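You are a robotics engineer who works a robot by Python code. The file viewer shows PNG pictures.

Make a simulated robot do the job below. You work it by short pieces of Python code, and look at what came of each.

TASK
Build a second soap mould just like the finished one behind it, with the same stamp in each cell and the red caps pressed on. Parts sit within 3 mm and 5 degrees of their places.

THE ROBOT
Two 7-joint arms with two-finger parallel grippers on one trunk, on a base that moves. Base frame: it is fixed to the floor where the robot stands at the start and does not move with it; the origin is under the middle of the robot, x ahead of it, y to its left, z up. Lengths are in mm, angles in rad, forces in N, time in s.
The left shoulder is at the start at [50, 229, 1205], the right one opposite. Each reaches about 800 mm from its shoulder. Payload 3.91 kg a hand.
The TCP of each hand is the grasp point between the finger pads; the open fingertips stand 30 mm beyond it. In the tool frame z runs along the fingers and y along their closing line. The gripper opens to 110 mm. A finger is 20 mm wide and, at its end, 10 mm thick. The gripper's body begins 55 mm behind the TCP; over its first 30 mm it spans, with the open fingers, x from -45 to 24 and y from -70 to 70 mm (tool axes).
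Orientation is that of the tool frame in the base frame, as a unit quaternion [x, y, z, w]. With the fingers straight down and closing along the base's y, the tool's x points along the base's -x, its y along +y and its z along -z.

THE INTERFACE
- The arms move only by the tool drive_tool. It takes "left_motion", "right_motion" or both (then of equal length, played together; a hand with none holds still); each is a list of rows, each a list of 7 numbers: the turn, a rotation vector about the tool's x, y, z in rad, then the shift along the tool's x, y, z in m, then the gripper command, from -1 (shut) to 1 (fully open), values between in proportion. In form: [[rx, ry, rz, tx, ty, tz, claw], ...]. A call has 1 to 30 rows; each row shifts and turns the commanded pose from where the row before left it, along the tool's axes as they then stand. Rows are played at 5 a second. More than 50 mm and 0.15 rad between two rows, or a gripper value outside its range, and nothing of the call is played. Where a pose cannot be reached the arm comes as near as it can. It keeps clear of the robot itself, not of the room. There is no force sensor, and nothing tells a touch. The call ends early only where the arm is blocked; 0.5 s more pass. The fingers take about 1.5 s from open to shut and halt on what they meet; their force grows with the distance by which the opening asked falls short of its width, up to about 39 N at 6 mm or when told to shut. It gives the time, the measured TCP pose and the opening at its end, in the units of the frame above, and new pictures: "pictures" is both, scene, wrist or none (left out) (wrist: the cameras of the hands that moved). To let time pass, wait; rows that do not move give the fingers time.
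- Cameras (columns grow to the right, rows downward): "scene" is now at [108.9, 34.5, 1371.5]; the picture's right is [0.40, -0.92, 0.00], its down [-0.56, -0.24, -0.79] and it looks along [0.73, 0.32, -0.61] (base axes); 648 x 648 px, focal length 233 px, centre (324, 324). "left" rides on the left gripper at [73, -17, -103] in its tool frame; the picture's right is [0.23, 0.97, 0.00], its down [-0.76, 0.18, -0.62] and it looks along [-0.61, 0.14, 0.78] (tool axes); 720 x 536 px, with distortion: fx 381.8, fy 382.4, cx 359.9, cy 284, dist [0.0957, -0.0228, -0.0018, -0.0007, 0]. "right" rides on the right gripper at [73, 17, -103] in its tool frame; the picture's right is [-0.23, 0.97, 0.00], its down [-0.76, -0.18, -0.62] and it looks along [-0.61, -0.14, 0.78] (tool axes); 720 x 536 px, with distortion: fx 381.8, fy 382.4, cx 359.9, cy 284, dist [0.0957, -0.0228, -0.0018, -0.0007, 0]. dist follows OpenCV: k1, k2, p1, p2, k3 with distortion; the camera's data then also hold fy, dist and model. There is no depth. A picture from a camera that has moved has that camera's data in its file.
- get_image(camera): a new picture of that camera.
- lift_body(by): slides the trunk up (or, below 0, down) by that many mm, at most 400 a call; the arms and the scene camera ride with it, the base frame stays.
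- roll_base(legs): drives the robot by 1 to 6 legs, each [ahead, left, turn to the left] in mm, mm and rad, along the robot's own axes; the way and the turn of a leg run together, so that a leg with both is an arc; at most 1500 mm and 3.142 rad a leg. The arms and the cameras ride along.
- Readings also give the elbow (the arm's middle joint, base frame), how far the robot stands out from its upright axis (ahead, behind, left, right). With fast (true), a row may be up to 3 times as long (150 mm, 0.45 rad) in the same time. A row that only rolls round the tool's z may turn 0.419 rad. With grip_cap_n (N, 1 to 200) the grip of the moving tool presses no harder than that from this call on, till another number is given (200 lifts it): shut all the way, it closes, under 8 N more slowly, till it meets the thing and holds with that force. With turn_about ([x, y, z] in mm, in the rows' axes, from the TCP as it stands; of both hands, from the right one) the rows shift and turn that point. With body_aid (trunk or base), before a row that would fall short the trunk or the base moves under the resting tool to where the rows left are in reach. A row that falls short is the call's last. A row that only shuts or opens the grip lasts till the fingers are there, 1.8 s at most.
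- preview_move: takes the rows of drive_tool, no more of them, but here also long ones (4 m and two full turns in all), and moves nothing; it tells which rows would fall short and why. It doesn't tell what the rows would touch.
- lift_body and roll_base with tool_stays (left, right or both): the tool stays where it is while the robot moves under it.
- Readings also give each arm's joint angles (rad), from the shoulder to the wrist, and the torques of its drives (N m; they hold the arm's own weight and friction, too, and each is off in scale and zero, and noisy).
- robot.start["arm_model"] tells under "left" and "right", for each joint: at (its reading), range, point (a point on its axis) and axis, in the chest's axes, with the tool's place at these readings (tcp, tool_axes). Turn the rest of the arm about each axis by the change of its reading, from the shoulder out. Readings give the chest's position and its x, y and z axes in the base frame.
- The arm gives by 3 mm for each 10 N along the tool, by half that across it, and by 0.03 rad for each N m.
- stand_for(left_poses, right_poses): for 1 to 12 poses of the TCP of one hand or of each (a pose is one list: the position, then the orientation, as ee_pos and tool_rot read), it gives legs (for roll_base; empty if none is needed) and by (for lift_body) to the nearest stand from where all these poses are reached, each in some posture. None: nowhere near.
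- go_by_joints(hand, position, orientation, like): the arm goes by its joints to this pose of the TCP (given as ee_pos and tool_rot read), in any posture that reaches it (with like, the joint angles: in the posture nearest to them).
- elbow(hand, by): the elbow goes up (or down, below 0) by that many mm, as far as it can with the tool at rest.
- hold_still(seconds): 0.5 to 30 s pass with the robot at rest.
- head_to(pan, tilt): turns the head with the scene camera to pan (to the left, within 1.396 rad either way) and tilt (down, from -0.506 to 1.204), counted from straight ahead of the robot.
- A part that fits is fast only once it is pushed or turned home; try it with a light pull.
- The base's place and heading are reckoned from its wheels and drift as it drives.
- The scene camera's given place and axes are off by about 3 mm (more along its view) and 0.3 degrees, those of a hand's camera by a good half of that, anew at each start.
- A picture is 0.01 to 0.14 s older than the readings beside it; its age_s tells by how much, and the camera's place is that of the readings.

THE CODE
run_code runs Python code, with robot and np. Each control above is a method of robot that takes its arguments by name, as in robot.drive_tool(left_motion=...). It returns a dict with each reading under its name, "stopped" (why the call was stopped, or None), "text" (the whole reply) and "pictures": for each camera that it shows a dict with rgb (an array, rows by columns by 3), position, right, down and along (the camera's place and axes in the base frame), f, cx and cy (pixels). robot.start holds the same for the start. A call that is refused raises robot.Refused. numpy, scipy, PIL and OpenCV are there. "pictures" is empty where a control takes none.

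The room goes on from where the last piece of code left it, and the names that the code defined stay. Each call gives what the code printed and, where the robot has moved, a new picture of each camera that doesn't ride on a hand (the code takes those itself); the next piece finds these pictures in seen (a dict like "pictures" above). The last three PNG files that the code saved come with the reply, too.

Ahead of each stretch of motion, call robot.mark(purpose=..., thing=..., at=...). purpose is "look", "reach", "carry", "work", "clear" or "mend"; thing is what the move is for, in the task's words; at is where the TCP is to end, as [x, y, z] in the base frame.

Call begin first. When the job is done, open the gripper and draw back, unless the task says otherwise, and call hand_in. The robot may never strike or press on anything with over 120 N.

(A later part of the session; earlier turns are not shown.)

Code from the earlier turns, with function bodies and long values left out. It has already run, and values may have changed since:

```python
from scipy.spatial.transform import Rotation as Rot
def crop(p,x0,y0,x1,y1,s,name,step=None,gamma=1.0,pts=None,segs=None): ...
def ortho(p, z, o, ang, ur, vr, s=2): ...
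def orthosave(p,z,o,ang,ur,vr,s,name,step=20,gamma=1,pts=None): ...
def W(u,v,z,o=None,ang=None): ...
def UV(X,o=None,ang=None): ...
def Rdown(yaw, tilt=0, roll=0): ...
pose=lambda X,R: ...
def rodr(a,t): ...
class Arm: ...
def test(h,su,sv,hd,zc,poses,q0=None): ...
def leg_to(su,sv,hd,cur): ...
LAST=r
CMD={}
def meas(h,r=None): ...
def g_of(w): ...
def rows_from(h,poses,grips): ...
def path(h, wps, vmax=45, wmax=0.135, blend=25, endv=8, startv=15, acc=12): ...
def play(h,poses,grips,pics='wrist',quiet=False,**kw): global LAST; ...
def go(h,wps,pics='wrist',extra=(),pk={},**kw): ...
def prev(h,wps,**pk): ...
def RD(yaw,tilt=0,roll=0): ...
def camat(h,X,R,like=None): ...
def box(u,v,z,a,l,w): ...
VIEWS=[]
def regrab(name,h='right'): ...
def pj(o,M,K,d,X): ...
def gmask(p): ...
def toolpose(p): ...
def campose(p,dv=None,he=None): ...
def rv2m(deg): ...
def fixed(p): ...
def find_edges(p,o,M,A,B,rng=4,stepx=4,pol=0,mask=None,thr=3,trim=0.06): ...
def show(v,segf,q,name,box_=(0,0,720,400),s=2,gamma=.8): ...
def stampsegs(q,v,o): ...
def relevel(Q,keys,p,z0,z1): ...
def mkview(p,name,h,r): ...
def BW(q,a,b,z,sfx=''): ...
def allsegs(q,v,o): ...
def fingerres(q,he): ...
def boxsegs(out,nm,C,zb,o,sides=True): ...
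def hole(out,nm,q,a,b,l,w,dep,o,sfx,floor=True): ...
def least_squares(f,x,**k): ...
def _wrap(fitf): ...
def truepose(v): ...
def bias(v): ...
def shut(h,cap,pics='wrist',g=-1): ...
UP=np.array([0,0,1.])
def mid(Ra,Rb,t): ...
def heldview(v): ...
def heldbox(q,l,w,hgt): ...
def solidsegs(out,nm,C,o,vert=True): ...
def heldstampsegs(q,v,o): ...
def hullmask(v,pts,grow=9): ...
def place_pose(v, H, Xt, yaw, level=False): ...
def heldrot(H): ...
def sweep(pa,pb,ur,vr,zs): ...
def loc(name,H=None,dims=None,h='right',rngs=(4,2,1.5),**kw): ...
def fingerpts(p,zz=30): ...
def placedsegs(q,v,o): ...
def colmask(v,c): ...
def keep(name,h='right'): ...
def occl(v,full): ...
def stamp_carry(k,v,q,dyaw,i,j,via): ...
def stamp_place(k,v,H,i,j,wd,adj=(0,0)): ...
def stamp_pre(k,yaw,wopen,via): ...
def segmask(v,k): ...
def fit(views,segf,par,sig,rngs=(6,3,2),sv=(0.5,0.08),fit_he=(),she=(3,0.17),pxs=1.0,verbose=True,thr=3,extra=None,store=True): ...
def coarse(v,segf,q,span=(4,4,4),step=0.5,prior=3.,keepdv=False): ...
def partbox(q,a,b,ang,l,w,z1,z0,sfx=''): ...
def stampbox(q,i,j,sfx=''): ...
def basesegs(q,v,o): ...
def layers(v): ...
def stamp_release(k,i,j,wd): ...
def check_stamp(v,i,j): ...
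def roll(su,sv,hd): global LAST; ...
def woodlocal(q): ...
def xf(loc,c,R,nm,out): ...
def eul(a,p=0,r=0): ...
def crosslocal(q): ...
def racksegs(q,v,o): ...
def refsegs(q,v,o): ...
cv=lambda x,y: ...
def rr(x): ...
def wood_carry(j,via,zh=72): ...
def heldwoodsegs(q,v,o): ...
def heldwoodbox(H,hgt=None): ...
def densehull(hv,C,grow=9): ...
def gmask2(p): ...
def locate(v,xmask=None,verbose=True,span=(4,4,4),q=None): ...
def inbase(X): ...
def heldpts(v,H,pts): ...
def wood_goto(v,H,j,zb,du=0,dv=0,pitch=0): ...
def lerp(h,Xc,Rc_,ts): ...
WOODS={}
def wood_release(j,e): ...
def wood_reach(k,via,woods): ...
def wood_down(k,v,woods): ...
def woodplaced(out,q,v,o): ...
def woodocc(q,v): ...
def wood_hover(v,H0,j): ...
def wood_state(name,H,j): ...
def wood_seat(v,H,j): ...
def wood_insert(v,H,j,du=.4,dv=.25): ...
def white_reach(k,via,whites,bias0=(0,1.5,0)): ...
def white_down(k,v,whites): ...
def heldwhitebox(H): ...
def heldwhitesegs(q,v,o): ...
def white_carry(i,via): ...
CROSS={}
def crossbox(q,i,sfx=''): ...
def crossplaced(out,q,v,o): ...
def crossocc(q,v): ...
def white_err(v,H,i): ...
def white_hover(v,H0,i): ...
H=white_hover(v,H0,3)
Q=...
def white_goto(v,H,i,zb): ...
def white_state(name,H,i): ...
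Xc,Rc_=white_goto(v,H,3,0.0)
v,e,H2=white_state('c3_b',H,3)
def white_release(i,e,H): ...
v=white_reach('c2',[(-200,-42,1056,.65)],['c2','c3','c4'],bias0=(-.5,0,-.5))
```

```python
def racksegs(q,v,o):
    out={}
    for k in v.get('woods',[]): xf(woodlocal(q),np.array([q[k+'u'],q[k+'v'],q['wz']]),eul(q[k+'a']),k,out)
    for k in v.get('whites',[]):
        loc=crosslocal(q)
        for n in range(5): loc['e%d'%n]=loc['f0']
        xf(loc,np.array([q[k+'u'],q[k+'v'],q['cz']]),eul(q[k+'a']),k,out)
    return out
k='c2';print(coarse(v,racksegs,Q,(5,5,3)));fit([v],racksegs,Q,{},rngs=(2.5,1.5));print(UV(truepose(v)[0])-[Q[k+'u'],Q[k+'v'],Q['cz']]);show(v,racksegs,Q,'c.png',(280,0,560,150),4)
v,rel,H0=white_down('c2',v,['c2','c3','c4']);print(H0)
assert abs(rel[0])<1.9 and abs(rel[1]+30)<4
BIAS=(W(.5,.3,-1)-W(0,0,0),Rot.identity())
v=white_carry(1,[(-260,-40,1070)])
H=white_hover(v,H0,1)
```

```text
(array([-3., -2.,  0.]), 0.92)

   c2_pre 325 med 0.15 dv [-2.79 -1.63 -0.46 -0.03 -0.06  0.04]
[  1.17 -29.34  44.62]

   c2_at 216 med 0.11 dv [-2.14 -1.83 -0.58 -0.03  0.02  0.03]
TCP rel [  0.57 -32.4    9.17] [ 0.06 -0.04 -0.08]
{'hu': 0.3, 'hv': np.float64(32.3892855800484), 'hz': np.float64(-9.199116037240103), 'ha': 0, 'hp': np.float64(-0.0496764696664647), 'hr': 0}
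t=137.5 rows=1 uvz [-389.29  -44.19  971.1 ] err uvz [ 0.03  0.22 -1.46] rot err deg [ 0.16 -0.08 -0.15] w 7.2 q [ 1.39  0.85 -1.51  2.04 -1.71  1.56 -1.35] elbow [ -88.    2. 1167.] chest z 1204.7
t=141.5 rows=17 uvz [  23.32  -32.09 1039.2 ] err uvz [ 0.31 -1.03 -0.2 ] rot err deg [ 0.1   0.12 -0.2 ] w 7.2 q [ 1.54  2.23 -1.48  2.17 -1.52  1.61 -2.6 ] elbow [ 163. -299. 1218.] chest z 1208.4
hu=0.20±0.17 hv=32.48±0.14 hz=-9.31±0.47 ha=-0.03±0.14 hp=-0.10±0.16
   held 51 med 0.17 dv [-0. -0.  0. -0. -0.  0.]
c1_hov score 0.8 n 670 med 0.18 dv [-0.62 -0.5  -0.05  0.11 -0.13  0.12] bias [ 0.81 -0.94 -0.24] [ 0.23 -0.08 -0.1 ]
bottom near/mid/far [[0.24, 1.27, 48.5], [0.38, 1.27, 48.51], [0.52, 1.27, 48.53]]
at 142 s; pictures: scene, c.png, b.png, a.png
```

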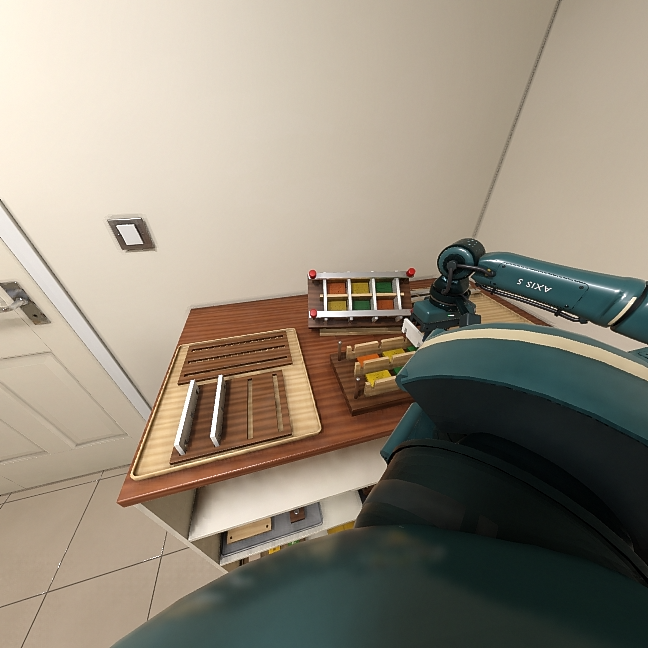

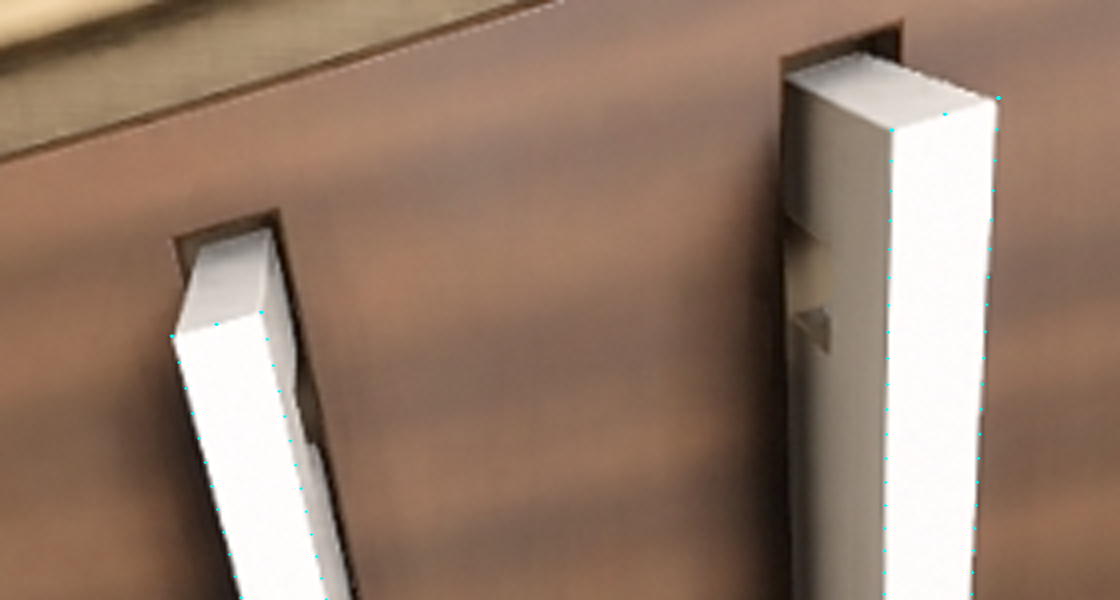

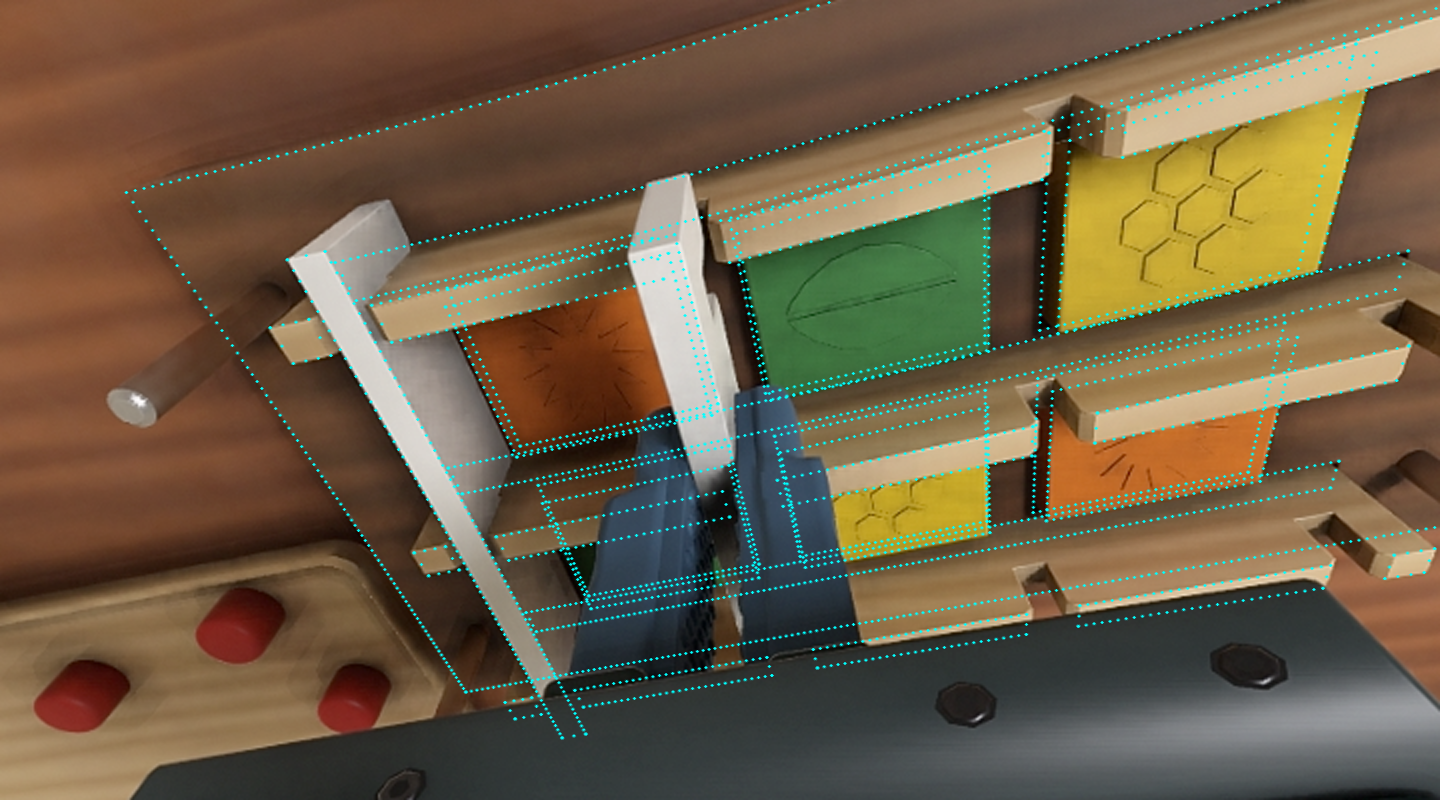

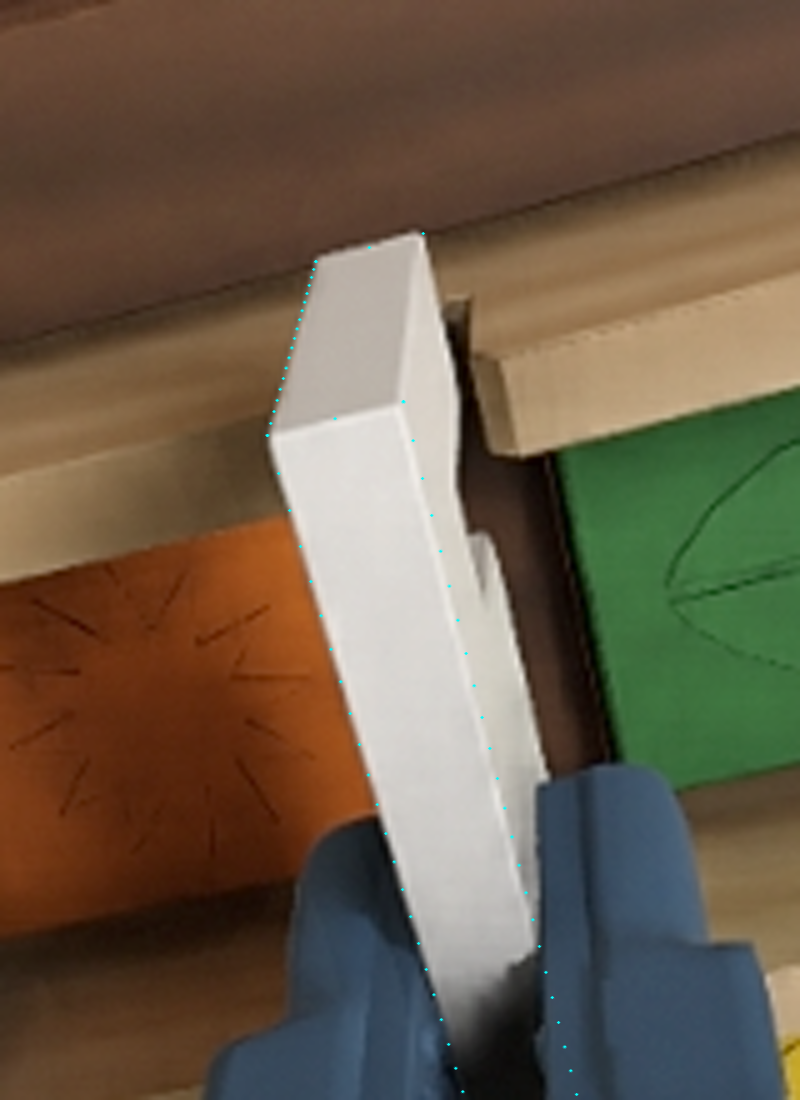

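```python
def white_insert(v,H,i):
    Xc,Rc_=white_goto(v,H,i,25);z0=CMD['right'][0][2]-Xc[2]
    play('right',[(Xc+z*z0*UP,Rc_) for z in(.75,.35,0)],[-1]*3,pics='none',quiet=True)
    v,e,H2=white_state('c%d_a'%i,H,i);assert abs(e[:,:2]).max()<3
    Xc,Rc_=white_goto(v,H,i,0.2)
    play('right',[(Xc+z*UP,Rc_) for z in(22.5,18,11,4,0)],[-1]*5,pics='none',quiet=True)
    return white_state('c%d_b'%i,H,i)
v,e,H2=white_insert(v,H,1)
```

```text
aim -0.0 0.51 corr [ -0.48  -0.75 -23.51] [-0.21 -0.02  0.13]
c1_a score 0.74 n 627 med 0.25 dv [-1.06 -1.96 -0.79  0.19 -0.43  0.24] bias [ 2.76 -0.89 -0.12] [ 0.06 -0.42  0.29]
bottom near/mid/far [[2.33, 0.81, 24.97], [1.91, 0.81, 25.29], [1.5, 0.81, 25.61]]
slip [ 0.05  0.02 -0.24 -0.02 -0.17] tq [-2.25, -1.67, 5.82, 0.74, 0.03, 0.29, -0.03]
aim -0.0 0.51 corr [ -1.95  -0.05 -24.92] [ 0.17  0.34 -0.4 ]
c1_b score 0.7 n 539 med 0.22 dv [-1.5  -1.64 -0.44  0.57 -0.5   0.33] bias [ 2.69 -1.7   1.72] [ 0.51 -0.71  0.41]
bottom near/mid/far [[-0.34, 0.01, 1.87], [-0.47, 0.01, 2.25], [-0.6, 0.01, 2.63]]
slip [ 0.01 -0.02 -0.14 -0.02 -0.14] tq [-1.47, -2.25, 5.06, 1.74, 0.63, 0.01, 0.15]
at 144 s; pictures: scene, a.png
```

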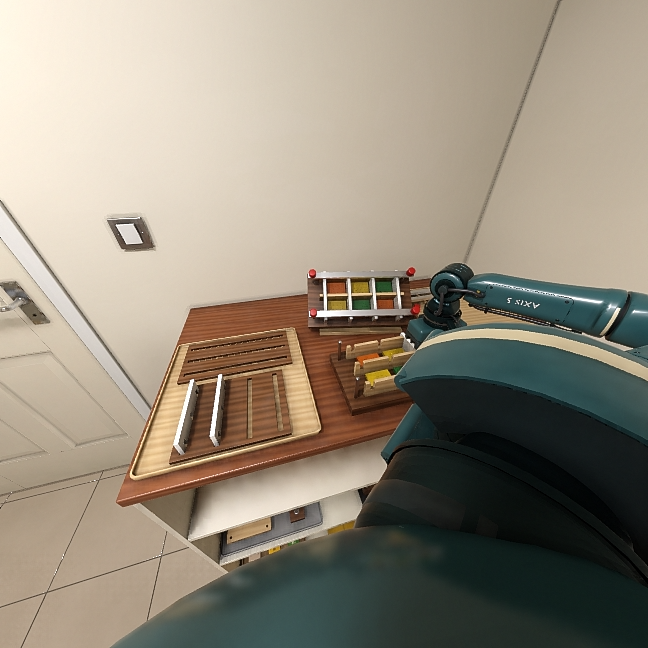

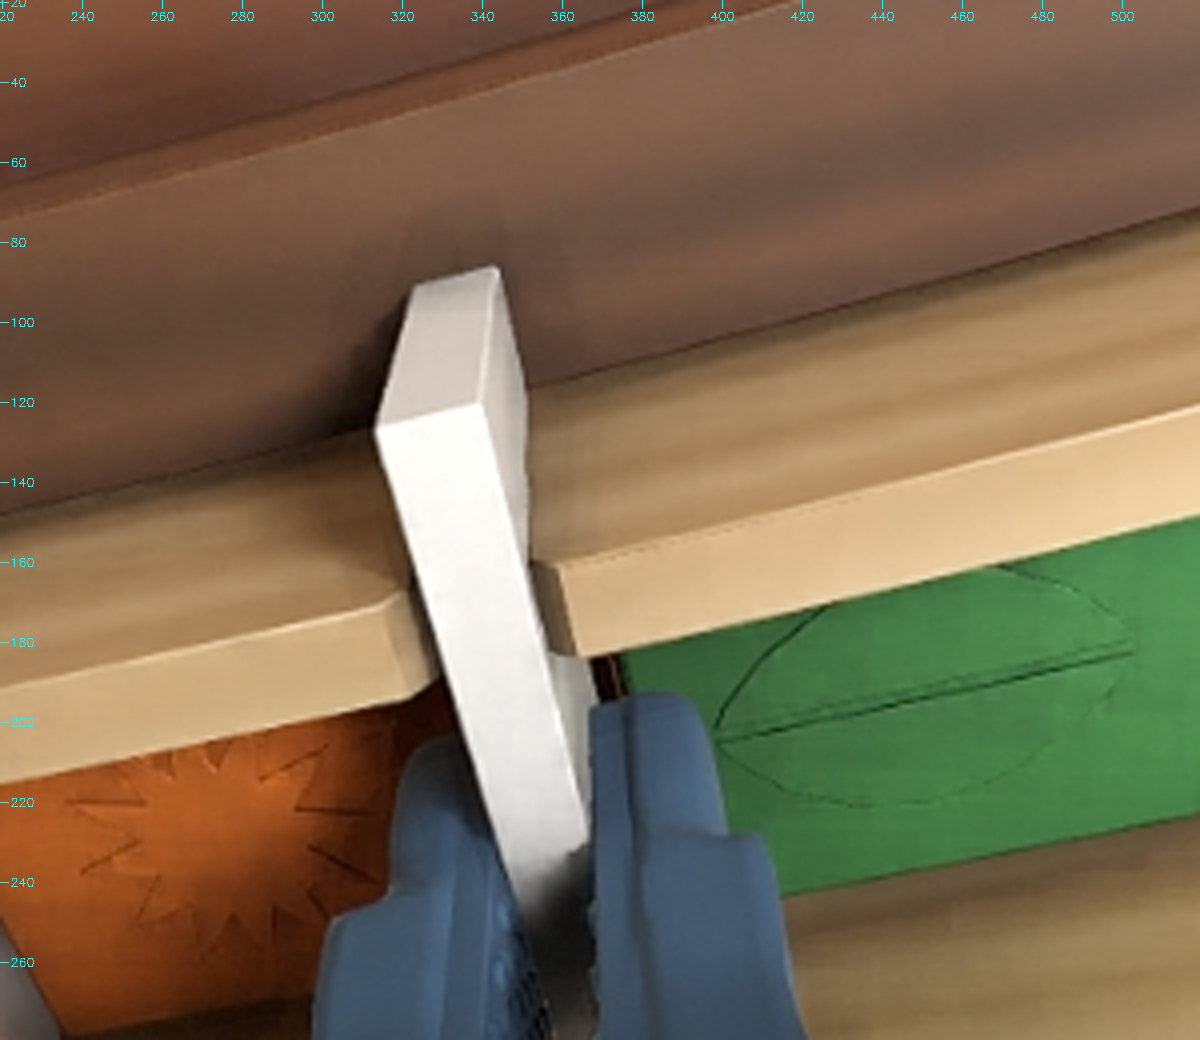

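```python
vr=white_release(1,e,H)
show(vr,basesegs,Q,'a.png')
keys,idx,t,uv,nr,_=vr['obs'];print(' | '.join(f"{k} {(idx==i).sum()} {np.median(vr['res'][idx==i]):.2f}" for i,k in enumerate(keys)))
```

```text
c1_rel score 0.78 n 612 med 0.16 dv [-0.46 -0.9  -0.59  0.22  0.07  0.21] bias [ 0.67 -1.6   1.18] [ 0.09 -0.23  0.35]
C1u=-0.46±0.10 C1v=0.21±0.11 C1a=0.01±0.11 hc=39.92±0.11
   c1_rel 613 med 0.17 dv [-0.4  -0.79 -0.79  0.24  0.07  0.2 ]
p-1-1t1 2 -0.51 | Bt0 30 0.19 | Bt1 30 -0.17 | S0-1t1 17 -0.80 | S0-1t3 20 -0.08 | S-1-1t1 20 0.11 | W0f10 33 -0.07 | W0f11 4 0.24 | W0f12 34 -0.03 | W0f20 15 -0.58 | W0f22 13 0.35 | W0f23 3 -0.59 | W0f30 3 -0.58 | W0f32 1 0.92 | W0f33 3 0.48 | W0f40 4 -1.24 | W0f41 2 -0.83 | W0f43 2 0.34 | W-1f10 19 0.20 | W-1f11 7 1.02 | W-1f12 22 0.36 | W-1f20 54 0.14 | W-1f22 52 0.04 | W-1f23 3 -0.24 | W-1f30 30 0.02 | W-1f32 29 0.14 | W-1f33 6 0.25 | W-1f40 6 0.12 | W-1f41 6 -0.35 | W-1f42 6 0.20 | W-1f43 5 0.20 | C3_1 31 0.14 | C3_3 31 0.13 | C1_0 6 0.04 | C1_1 32 0.16 | C1_3 32 0.20
at 145 s; pictures: scene, b.png, a.png
```

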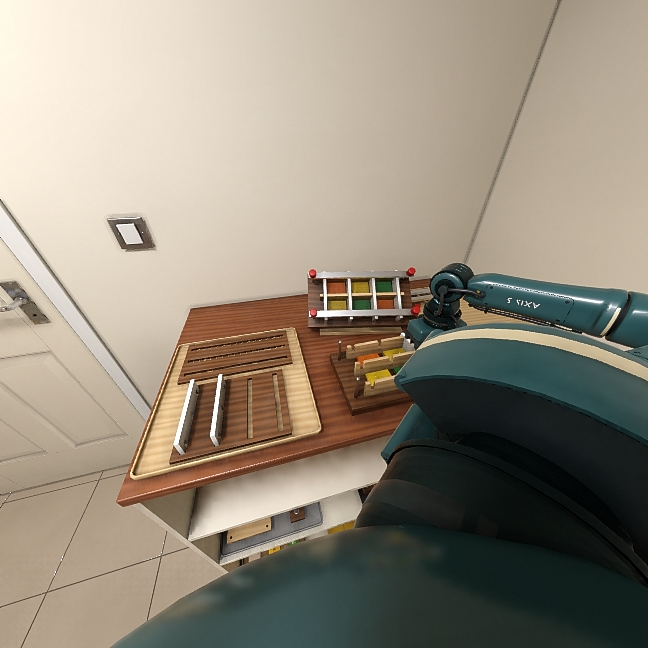

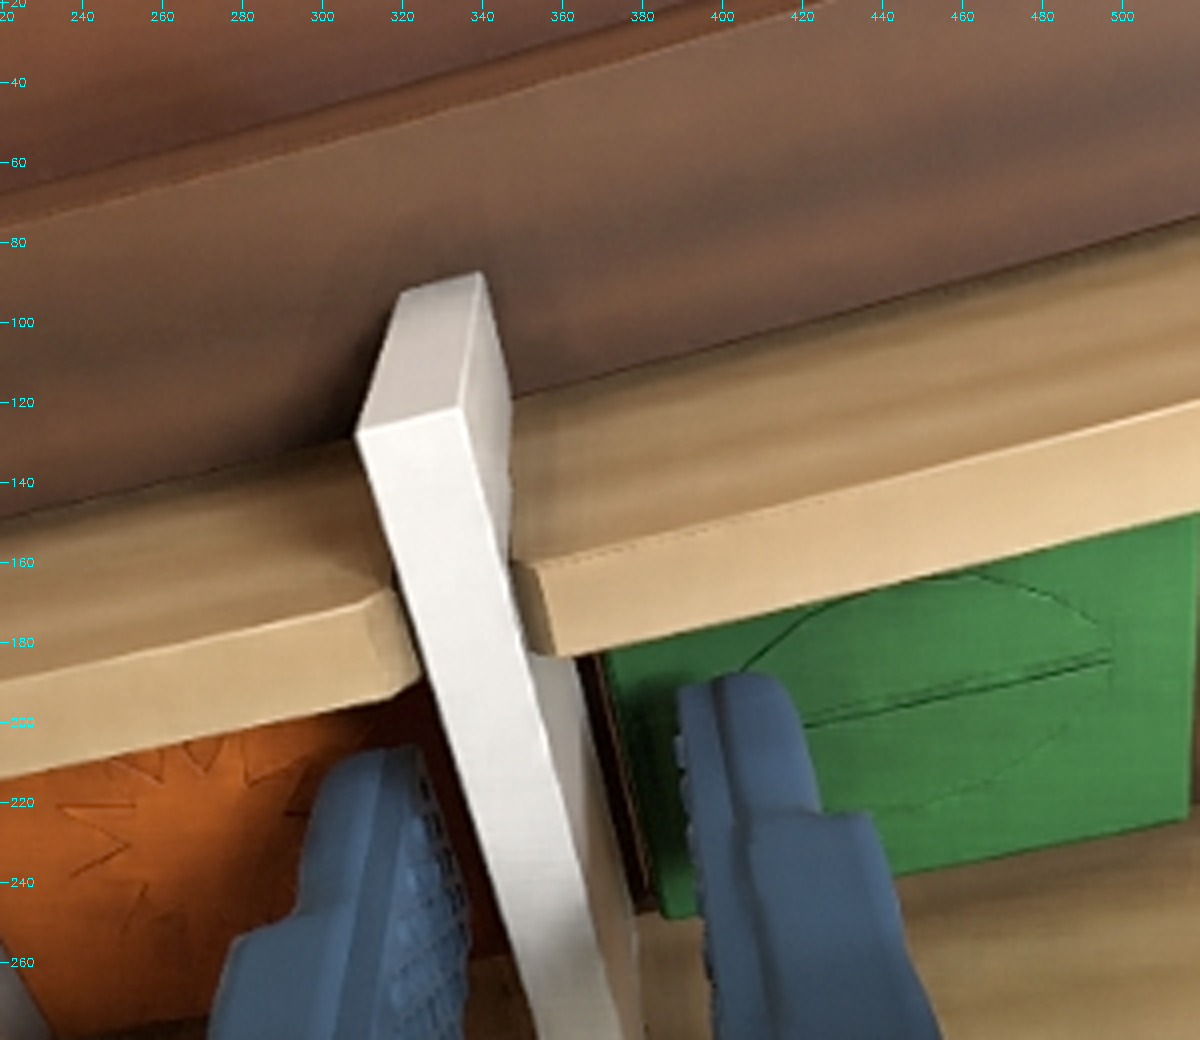

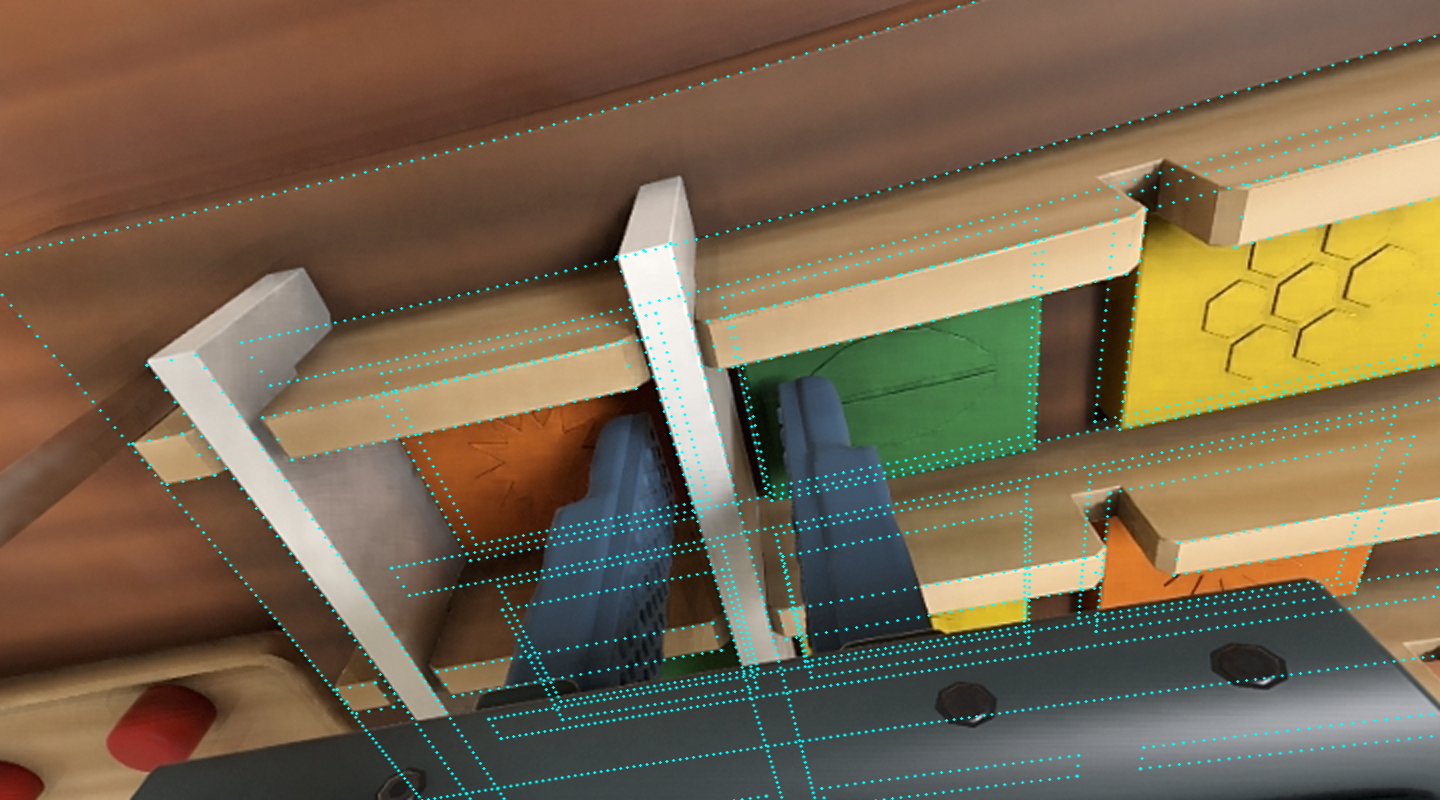

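```python
v=white_reach('c3',[(-200,-42,1056,.65)],['c3','c4'],bias0=(-.5,0,-.5))
print({k:Q[k] for k in Q if k.startswith('c3') or k.startswith('c4') or k=='cz'})
```

```text
t=147.9 rows=15 uvz [-450.16  -42.94 1007.4 ] err uvz [-2.4   1.01  0.72] rot err deg [ 0.1   0.24 -0.2 ] w 25.4 q [ 1.45  0.65 -1.44  1.87 -1.65  1.65 -1.33] elbow [-153.   11. 1177.] chest z 1205.0
(array([-1.5, -2.5,  0.5]), 0.88)

   c3_pre 240 med 0.12 dv [-1.41 -1.72 -0.37 -0.01  0.02  0.04]
TCP rel [ -0.01 -30.02  45.01] [ 0.16  0.29 -0.11]
{'cz': np.float64(962.1816446559372), 'c3u': np.float64(-448.2555945259494), 'c3v': np.float64(-13.955650013686327), 'c3a': np.float64(0.16409292908502565), 'c4u': np.float64(-508.0916026500565), 'c4v': np.float64(-14.196720930307004), 'c4a': 0.16}
at 148 s; pictures: scene, a.png
```

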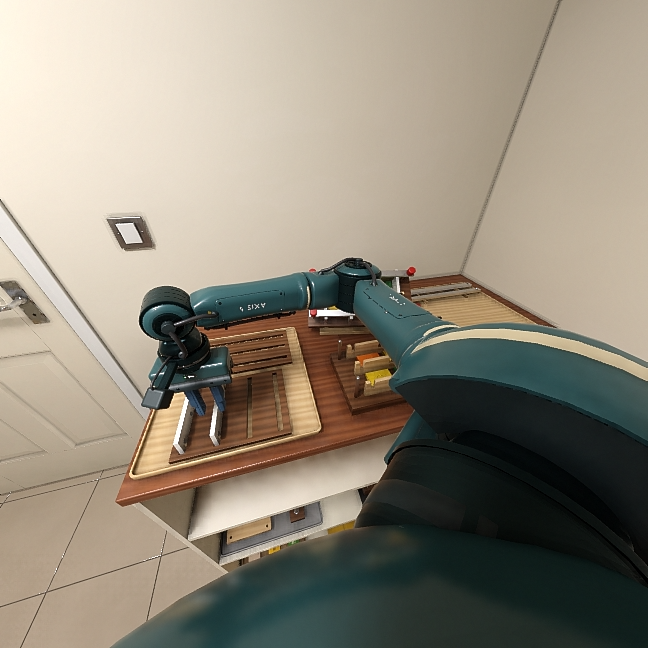

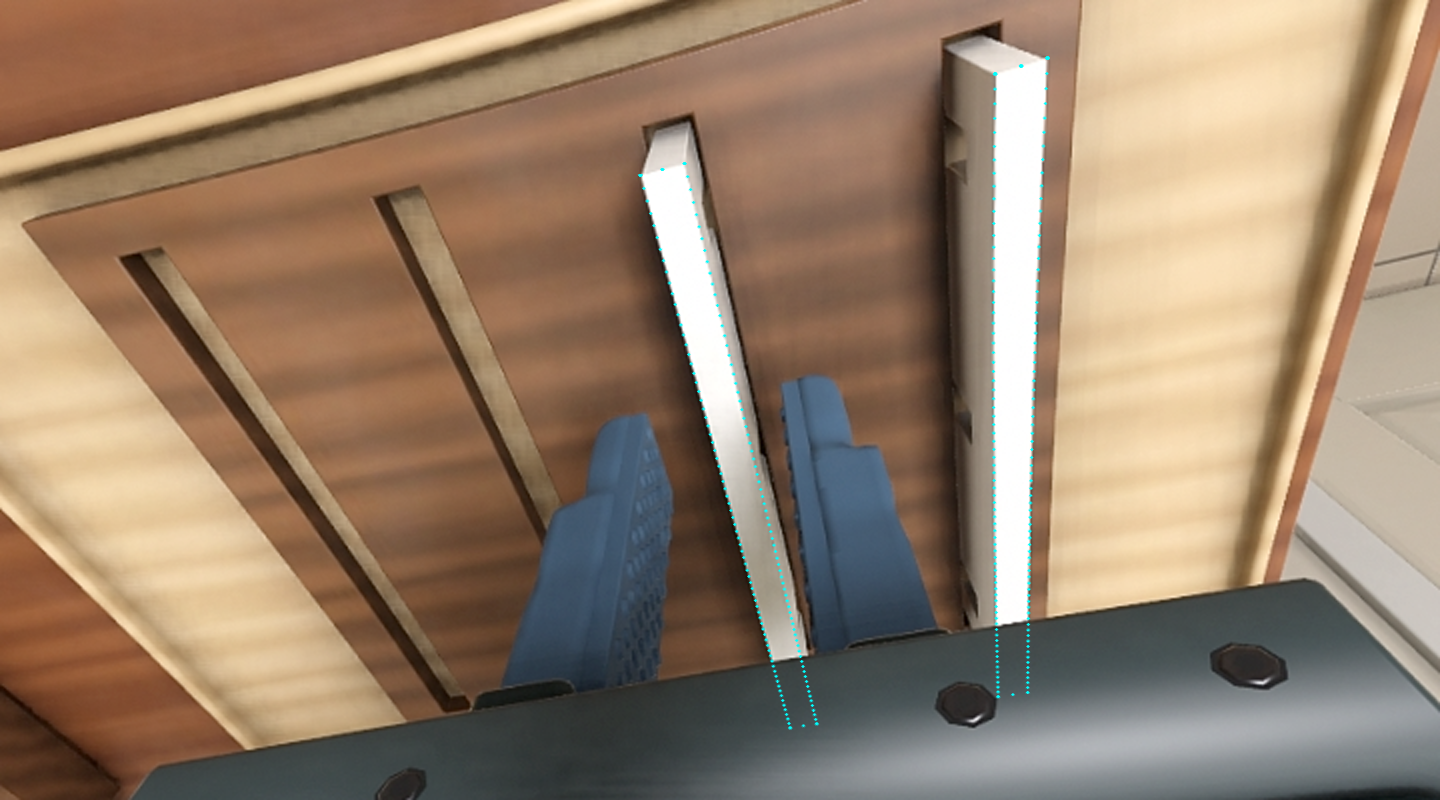

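```python
v,rel,H0=white_down('c3',v,['c3','c4']); assert abs(rel[0])<1.9 and abs(rel[1]+30)<4
BIAS=(W(.5,.3,-1)-W(0,0,0),Rot.identity()); v=white_carry(-1,[(-260,-40,1070)]); H=white_hover(v,H0,-1)
```

```text
c3_at 214 med 0.13 dv [-2.14 -1.07 -1.45 -0.01 -0.02  0.09]
TCP rel [  0.89 -30.4   12.27] [ 0.14 -0.25 -0.1 ]
t=149.7 rows=1 uvz [-448.95  -42.33  975.7 ] err uvz [-0.9   1.61  3.53] rot err deg [0.06 0.05 0.03] w 7.1 q [ 1.43  0.65 -1.51  1.86 -1.69  1.58 -1.33] elbow [-155.    8. 1165.] chest z 1199.4
t=153.6 rows=17 uvz [ -49.45  -31.78 1040.3 ] err uvz [ 1.54 -0.36  0.9 ] rot err deg [0.11 0.01 0.14] w 7.1 q [ 1.55  2.07 -1.44  2.29 -1.49  1.65 -2.32] elbow [ 157. -251. 1206.] chest z 1199.2
hu=0.19±0.17 hv=30.71±0.14 hz=-12.49±0.47 ha=-0.04±0.14 hp=-0.31±0.16
   held 53 med 0.15 dv [-0. -0.  0. -0. -0.  0.]
c-1_hov score 0.75 n 631 med 0.15 dv [-0.08 -0.54 -0.54  0.07 -0.12  0.14] bias [1.83 0.04 0.57] [ 0.17 -0.08  0.24]
bottom near/mid/far [[1.45, 0.32, 46.35], [1.25, 0.32, 46.14], [1.04, 0.32, 45.92]]
at 154 s; pictures: scene, b.png, a.png
```

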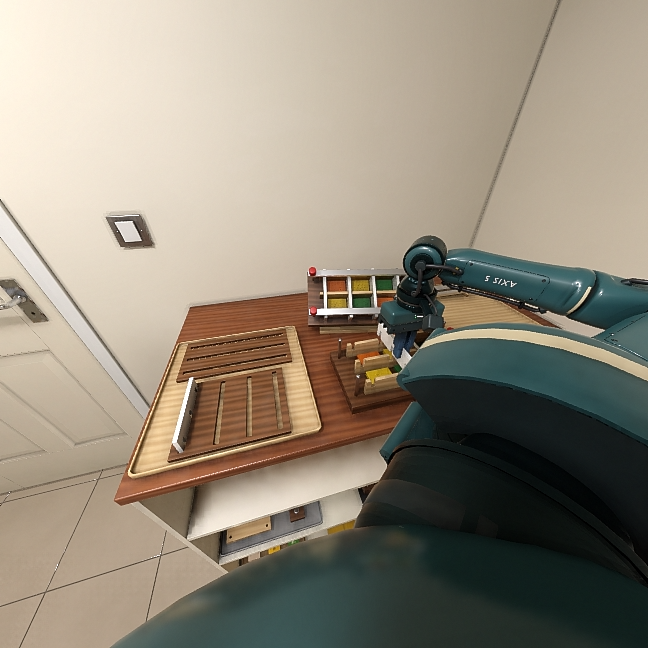

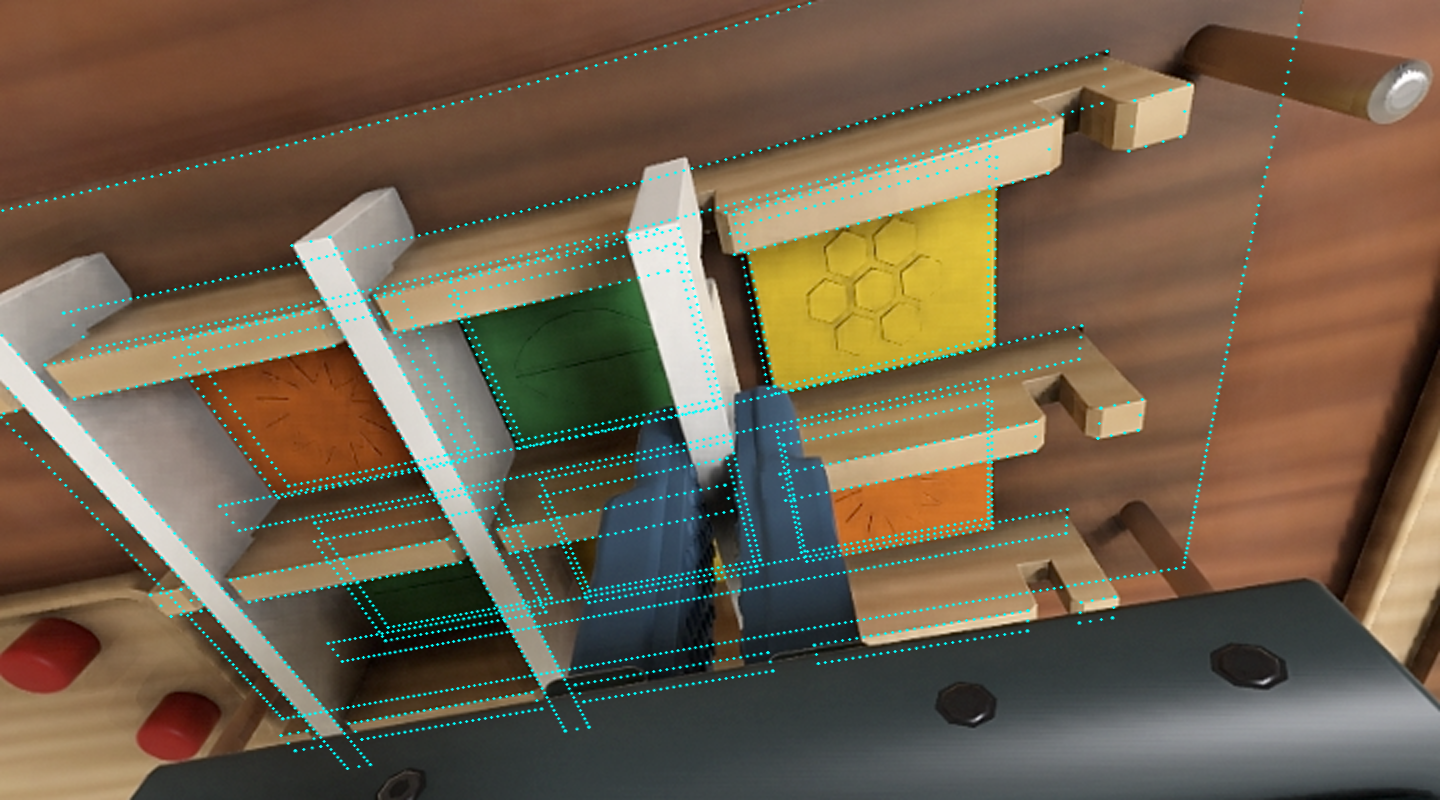

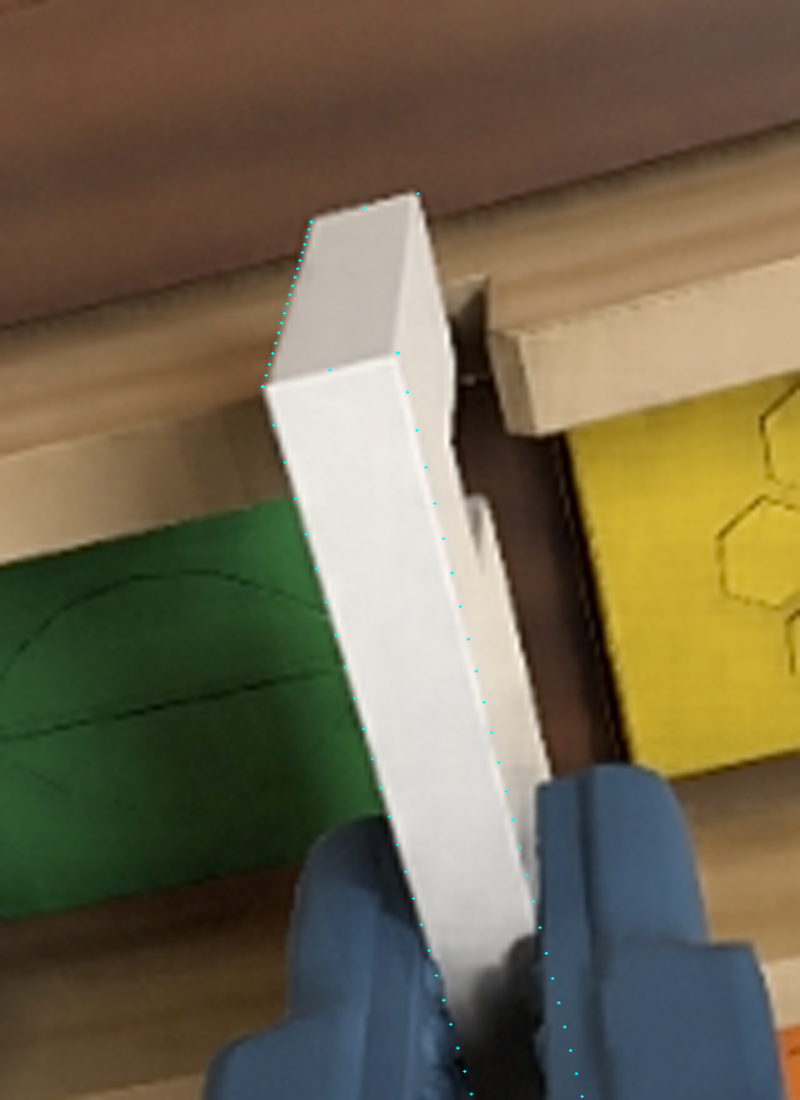

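```python
v,e,H2=white_insert(v,H,-1)
```

```text
aim -0.0 0.42 corr [ -1.49  -0.09 -21.25] [-0.12 -0.23 -0.19]
c-1_a score 0.76 n 578 med 0.15 dv [-0.42 -0.76 -0.02  0.02 -0.08  0.18] bias [1.38 1.13 0.5 ] [0.24 0.11 0.4 ]
bottom near/mid/far [[-0.45, 1.37, 25.01], [-0.62, 1.37, 24.83], [-0.79, 1.37, 24.65]]
slip [ 0.06  0.03 -0.21 -0.03 -0.14] tq [-0.05, -1.42, 5.69, 1.14, 0.11, 0.29, -0.02]
aim -0.0 0.42 corr [  0.45  -1.1  -24.72] [-0.07 -0.18 -0.16]
c-1_b score 0.77 n 530 med 0.18 dv [-0.71 -1.36 -0.92  0.15 -0.31  0.17] bias [1.71 0.97 1.68] [ 0.29 -0.32  0.11]
bottom near/mid/far [[0.2, 0.64, 1.16], [0.51, 0.64, 1.61], [0.81, 0.64, 2.07]]
slip [ 0.08  0.06 -0.34 -0.02 -0.11] tq [-1.42, -2.37, 4.83, 0.99, 0.19, 0.31, 0.02]
at 156 s; pictures: scene, a.png
```

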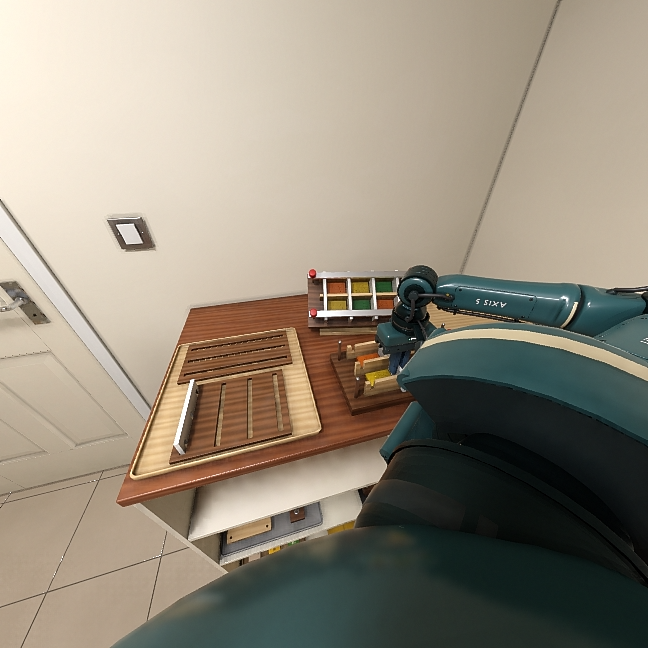

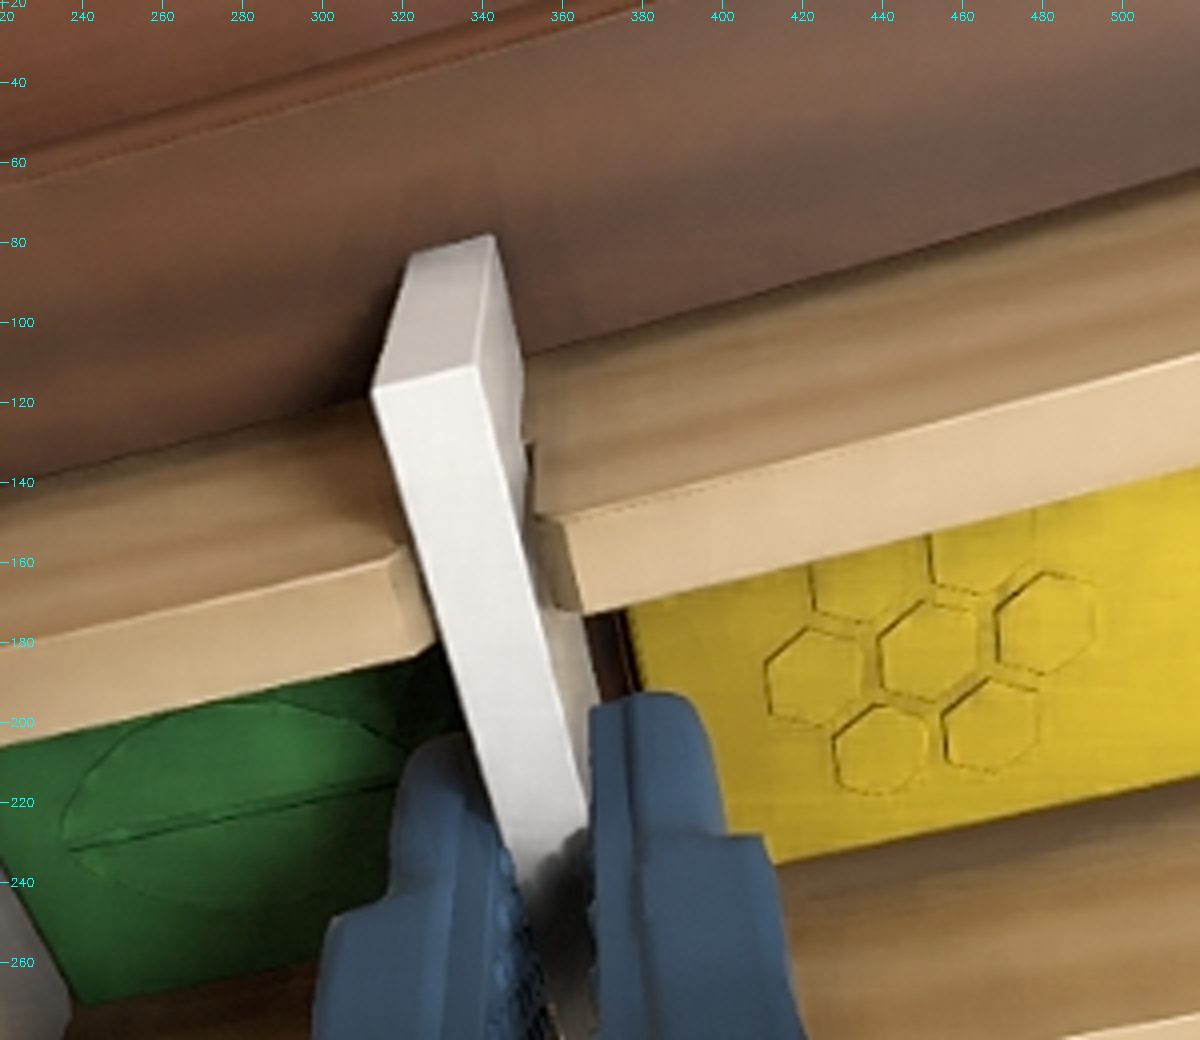

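```python
vr=white_release(-1,e,H)
v=white_reach('c4',[(-260,-42,1056,.65)],['c4'],bias0=(-.7,-.3,0))
```

```text
c-1_rel score 0.76 n 606 med 0.20 dv [-0.57 -1.33 -1.22 -0.02 -0.24  0.17] bias [ 1.66  1.38 -0.19] [ 0.16 -0.15  0.11]
C-1u=0.69±0.10 C-1v=0.30±0.11 C-1a=-0.41±0.11 hc=40.68±0.15
   c-1_rel 606 med 0.16 dv [-0.61 -1.44 -1.08 -0.03 -0.27  0.16]
t=160.0 rows=15 uvz [-507.87  -44.74 1006.2 ] err uvz [-0.48 -0.84  0.02] rot err deg [ 0.01 -0.11  0.14] w 26.1 q [ 1.5   0.47 -1.52  1.67 -1.64  1.59 -1.35] elbow [-211.    3. 1189.] chest z 1209.6
(array([ 3.5, -2. , -4. ]), 0.84)

   c4_pre 94 med 0.07 dv [ 2.63 -0.75  0.87 -0.01 -0.01  0.03]
TCP rel [  2.5 -27.6  45. ] [ 0.   -0.11  0.14]
at 160 s; pictures: scene, b.png, a.png
```

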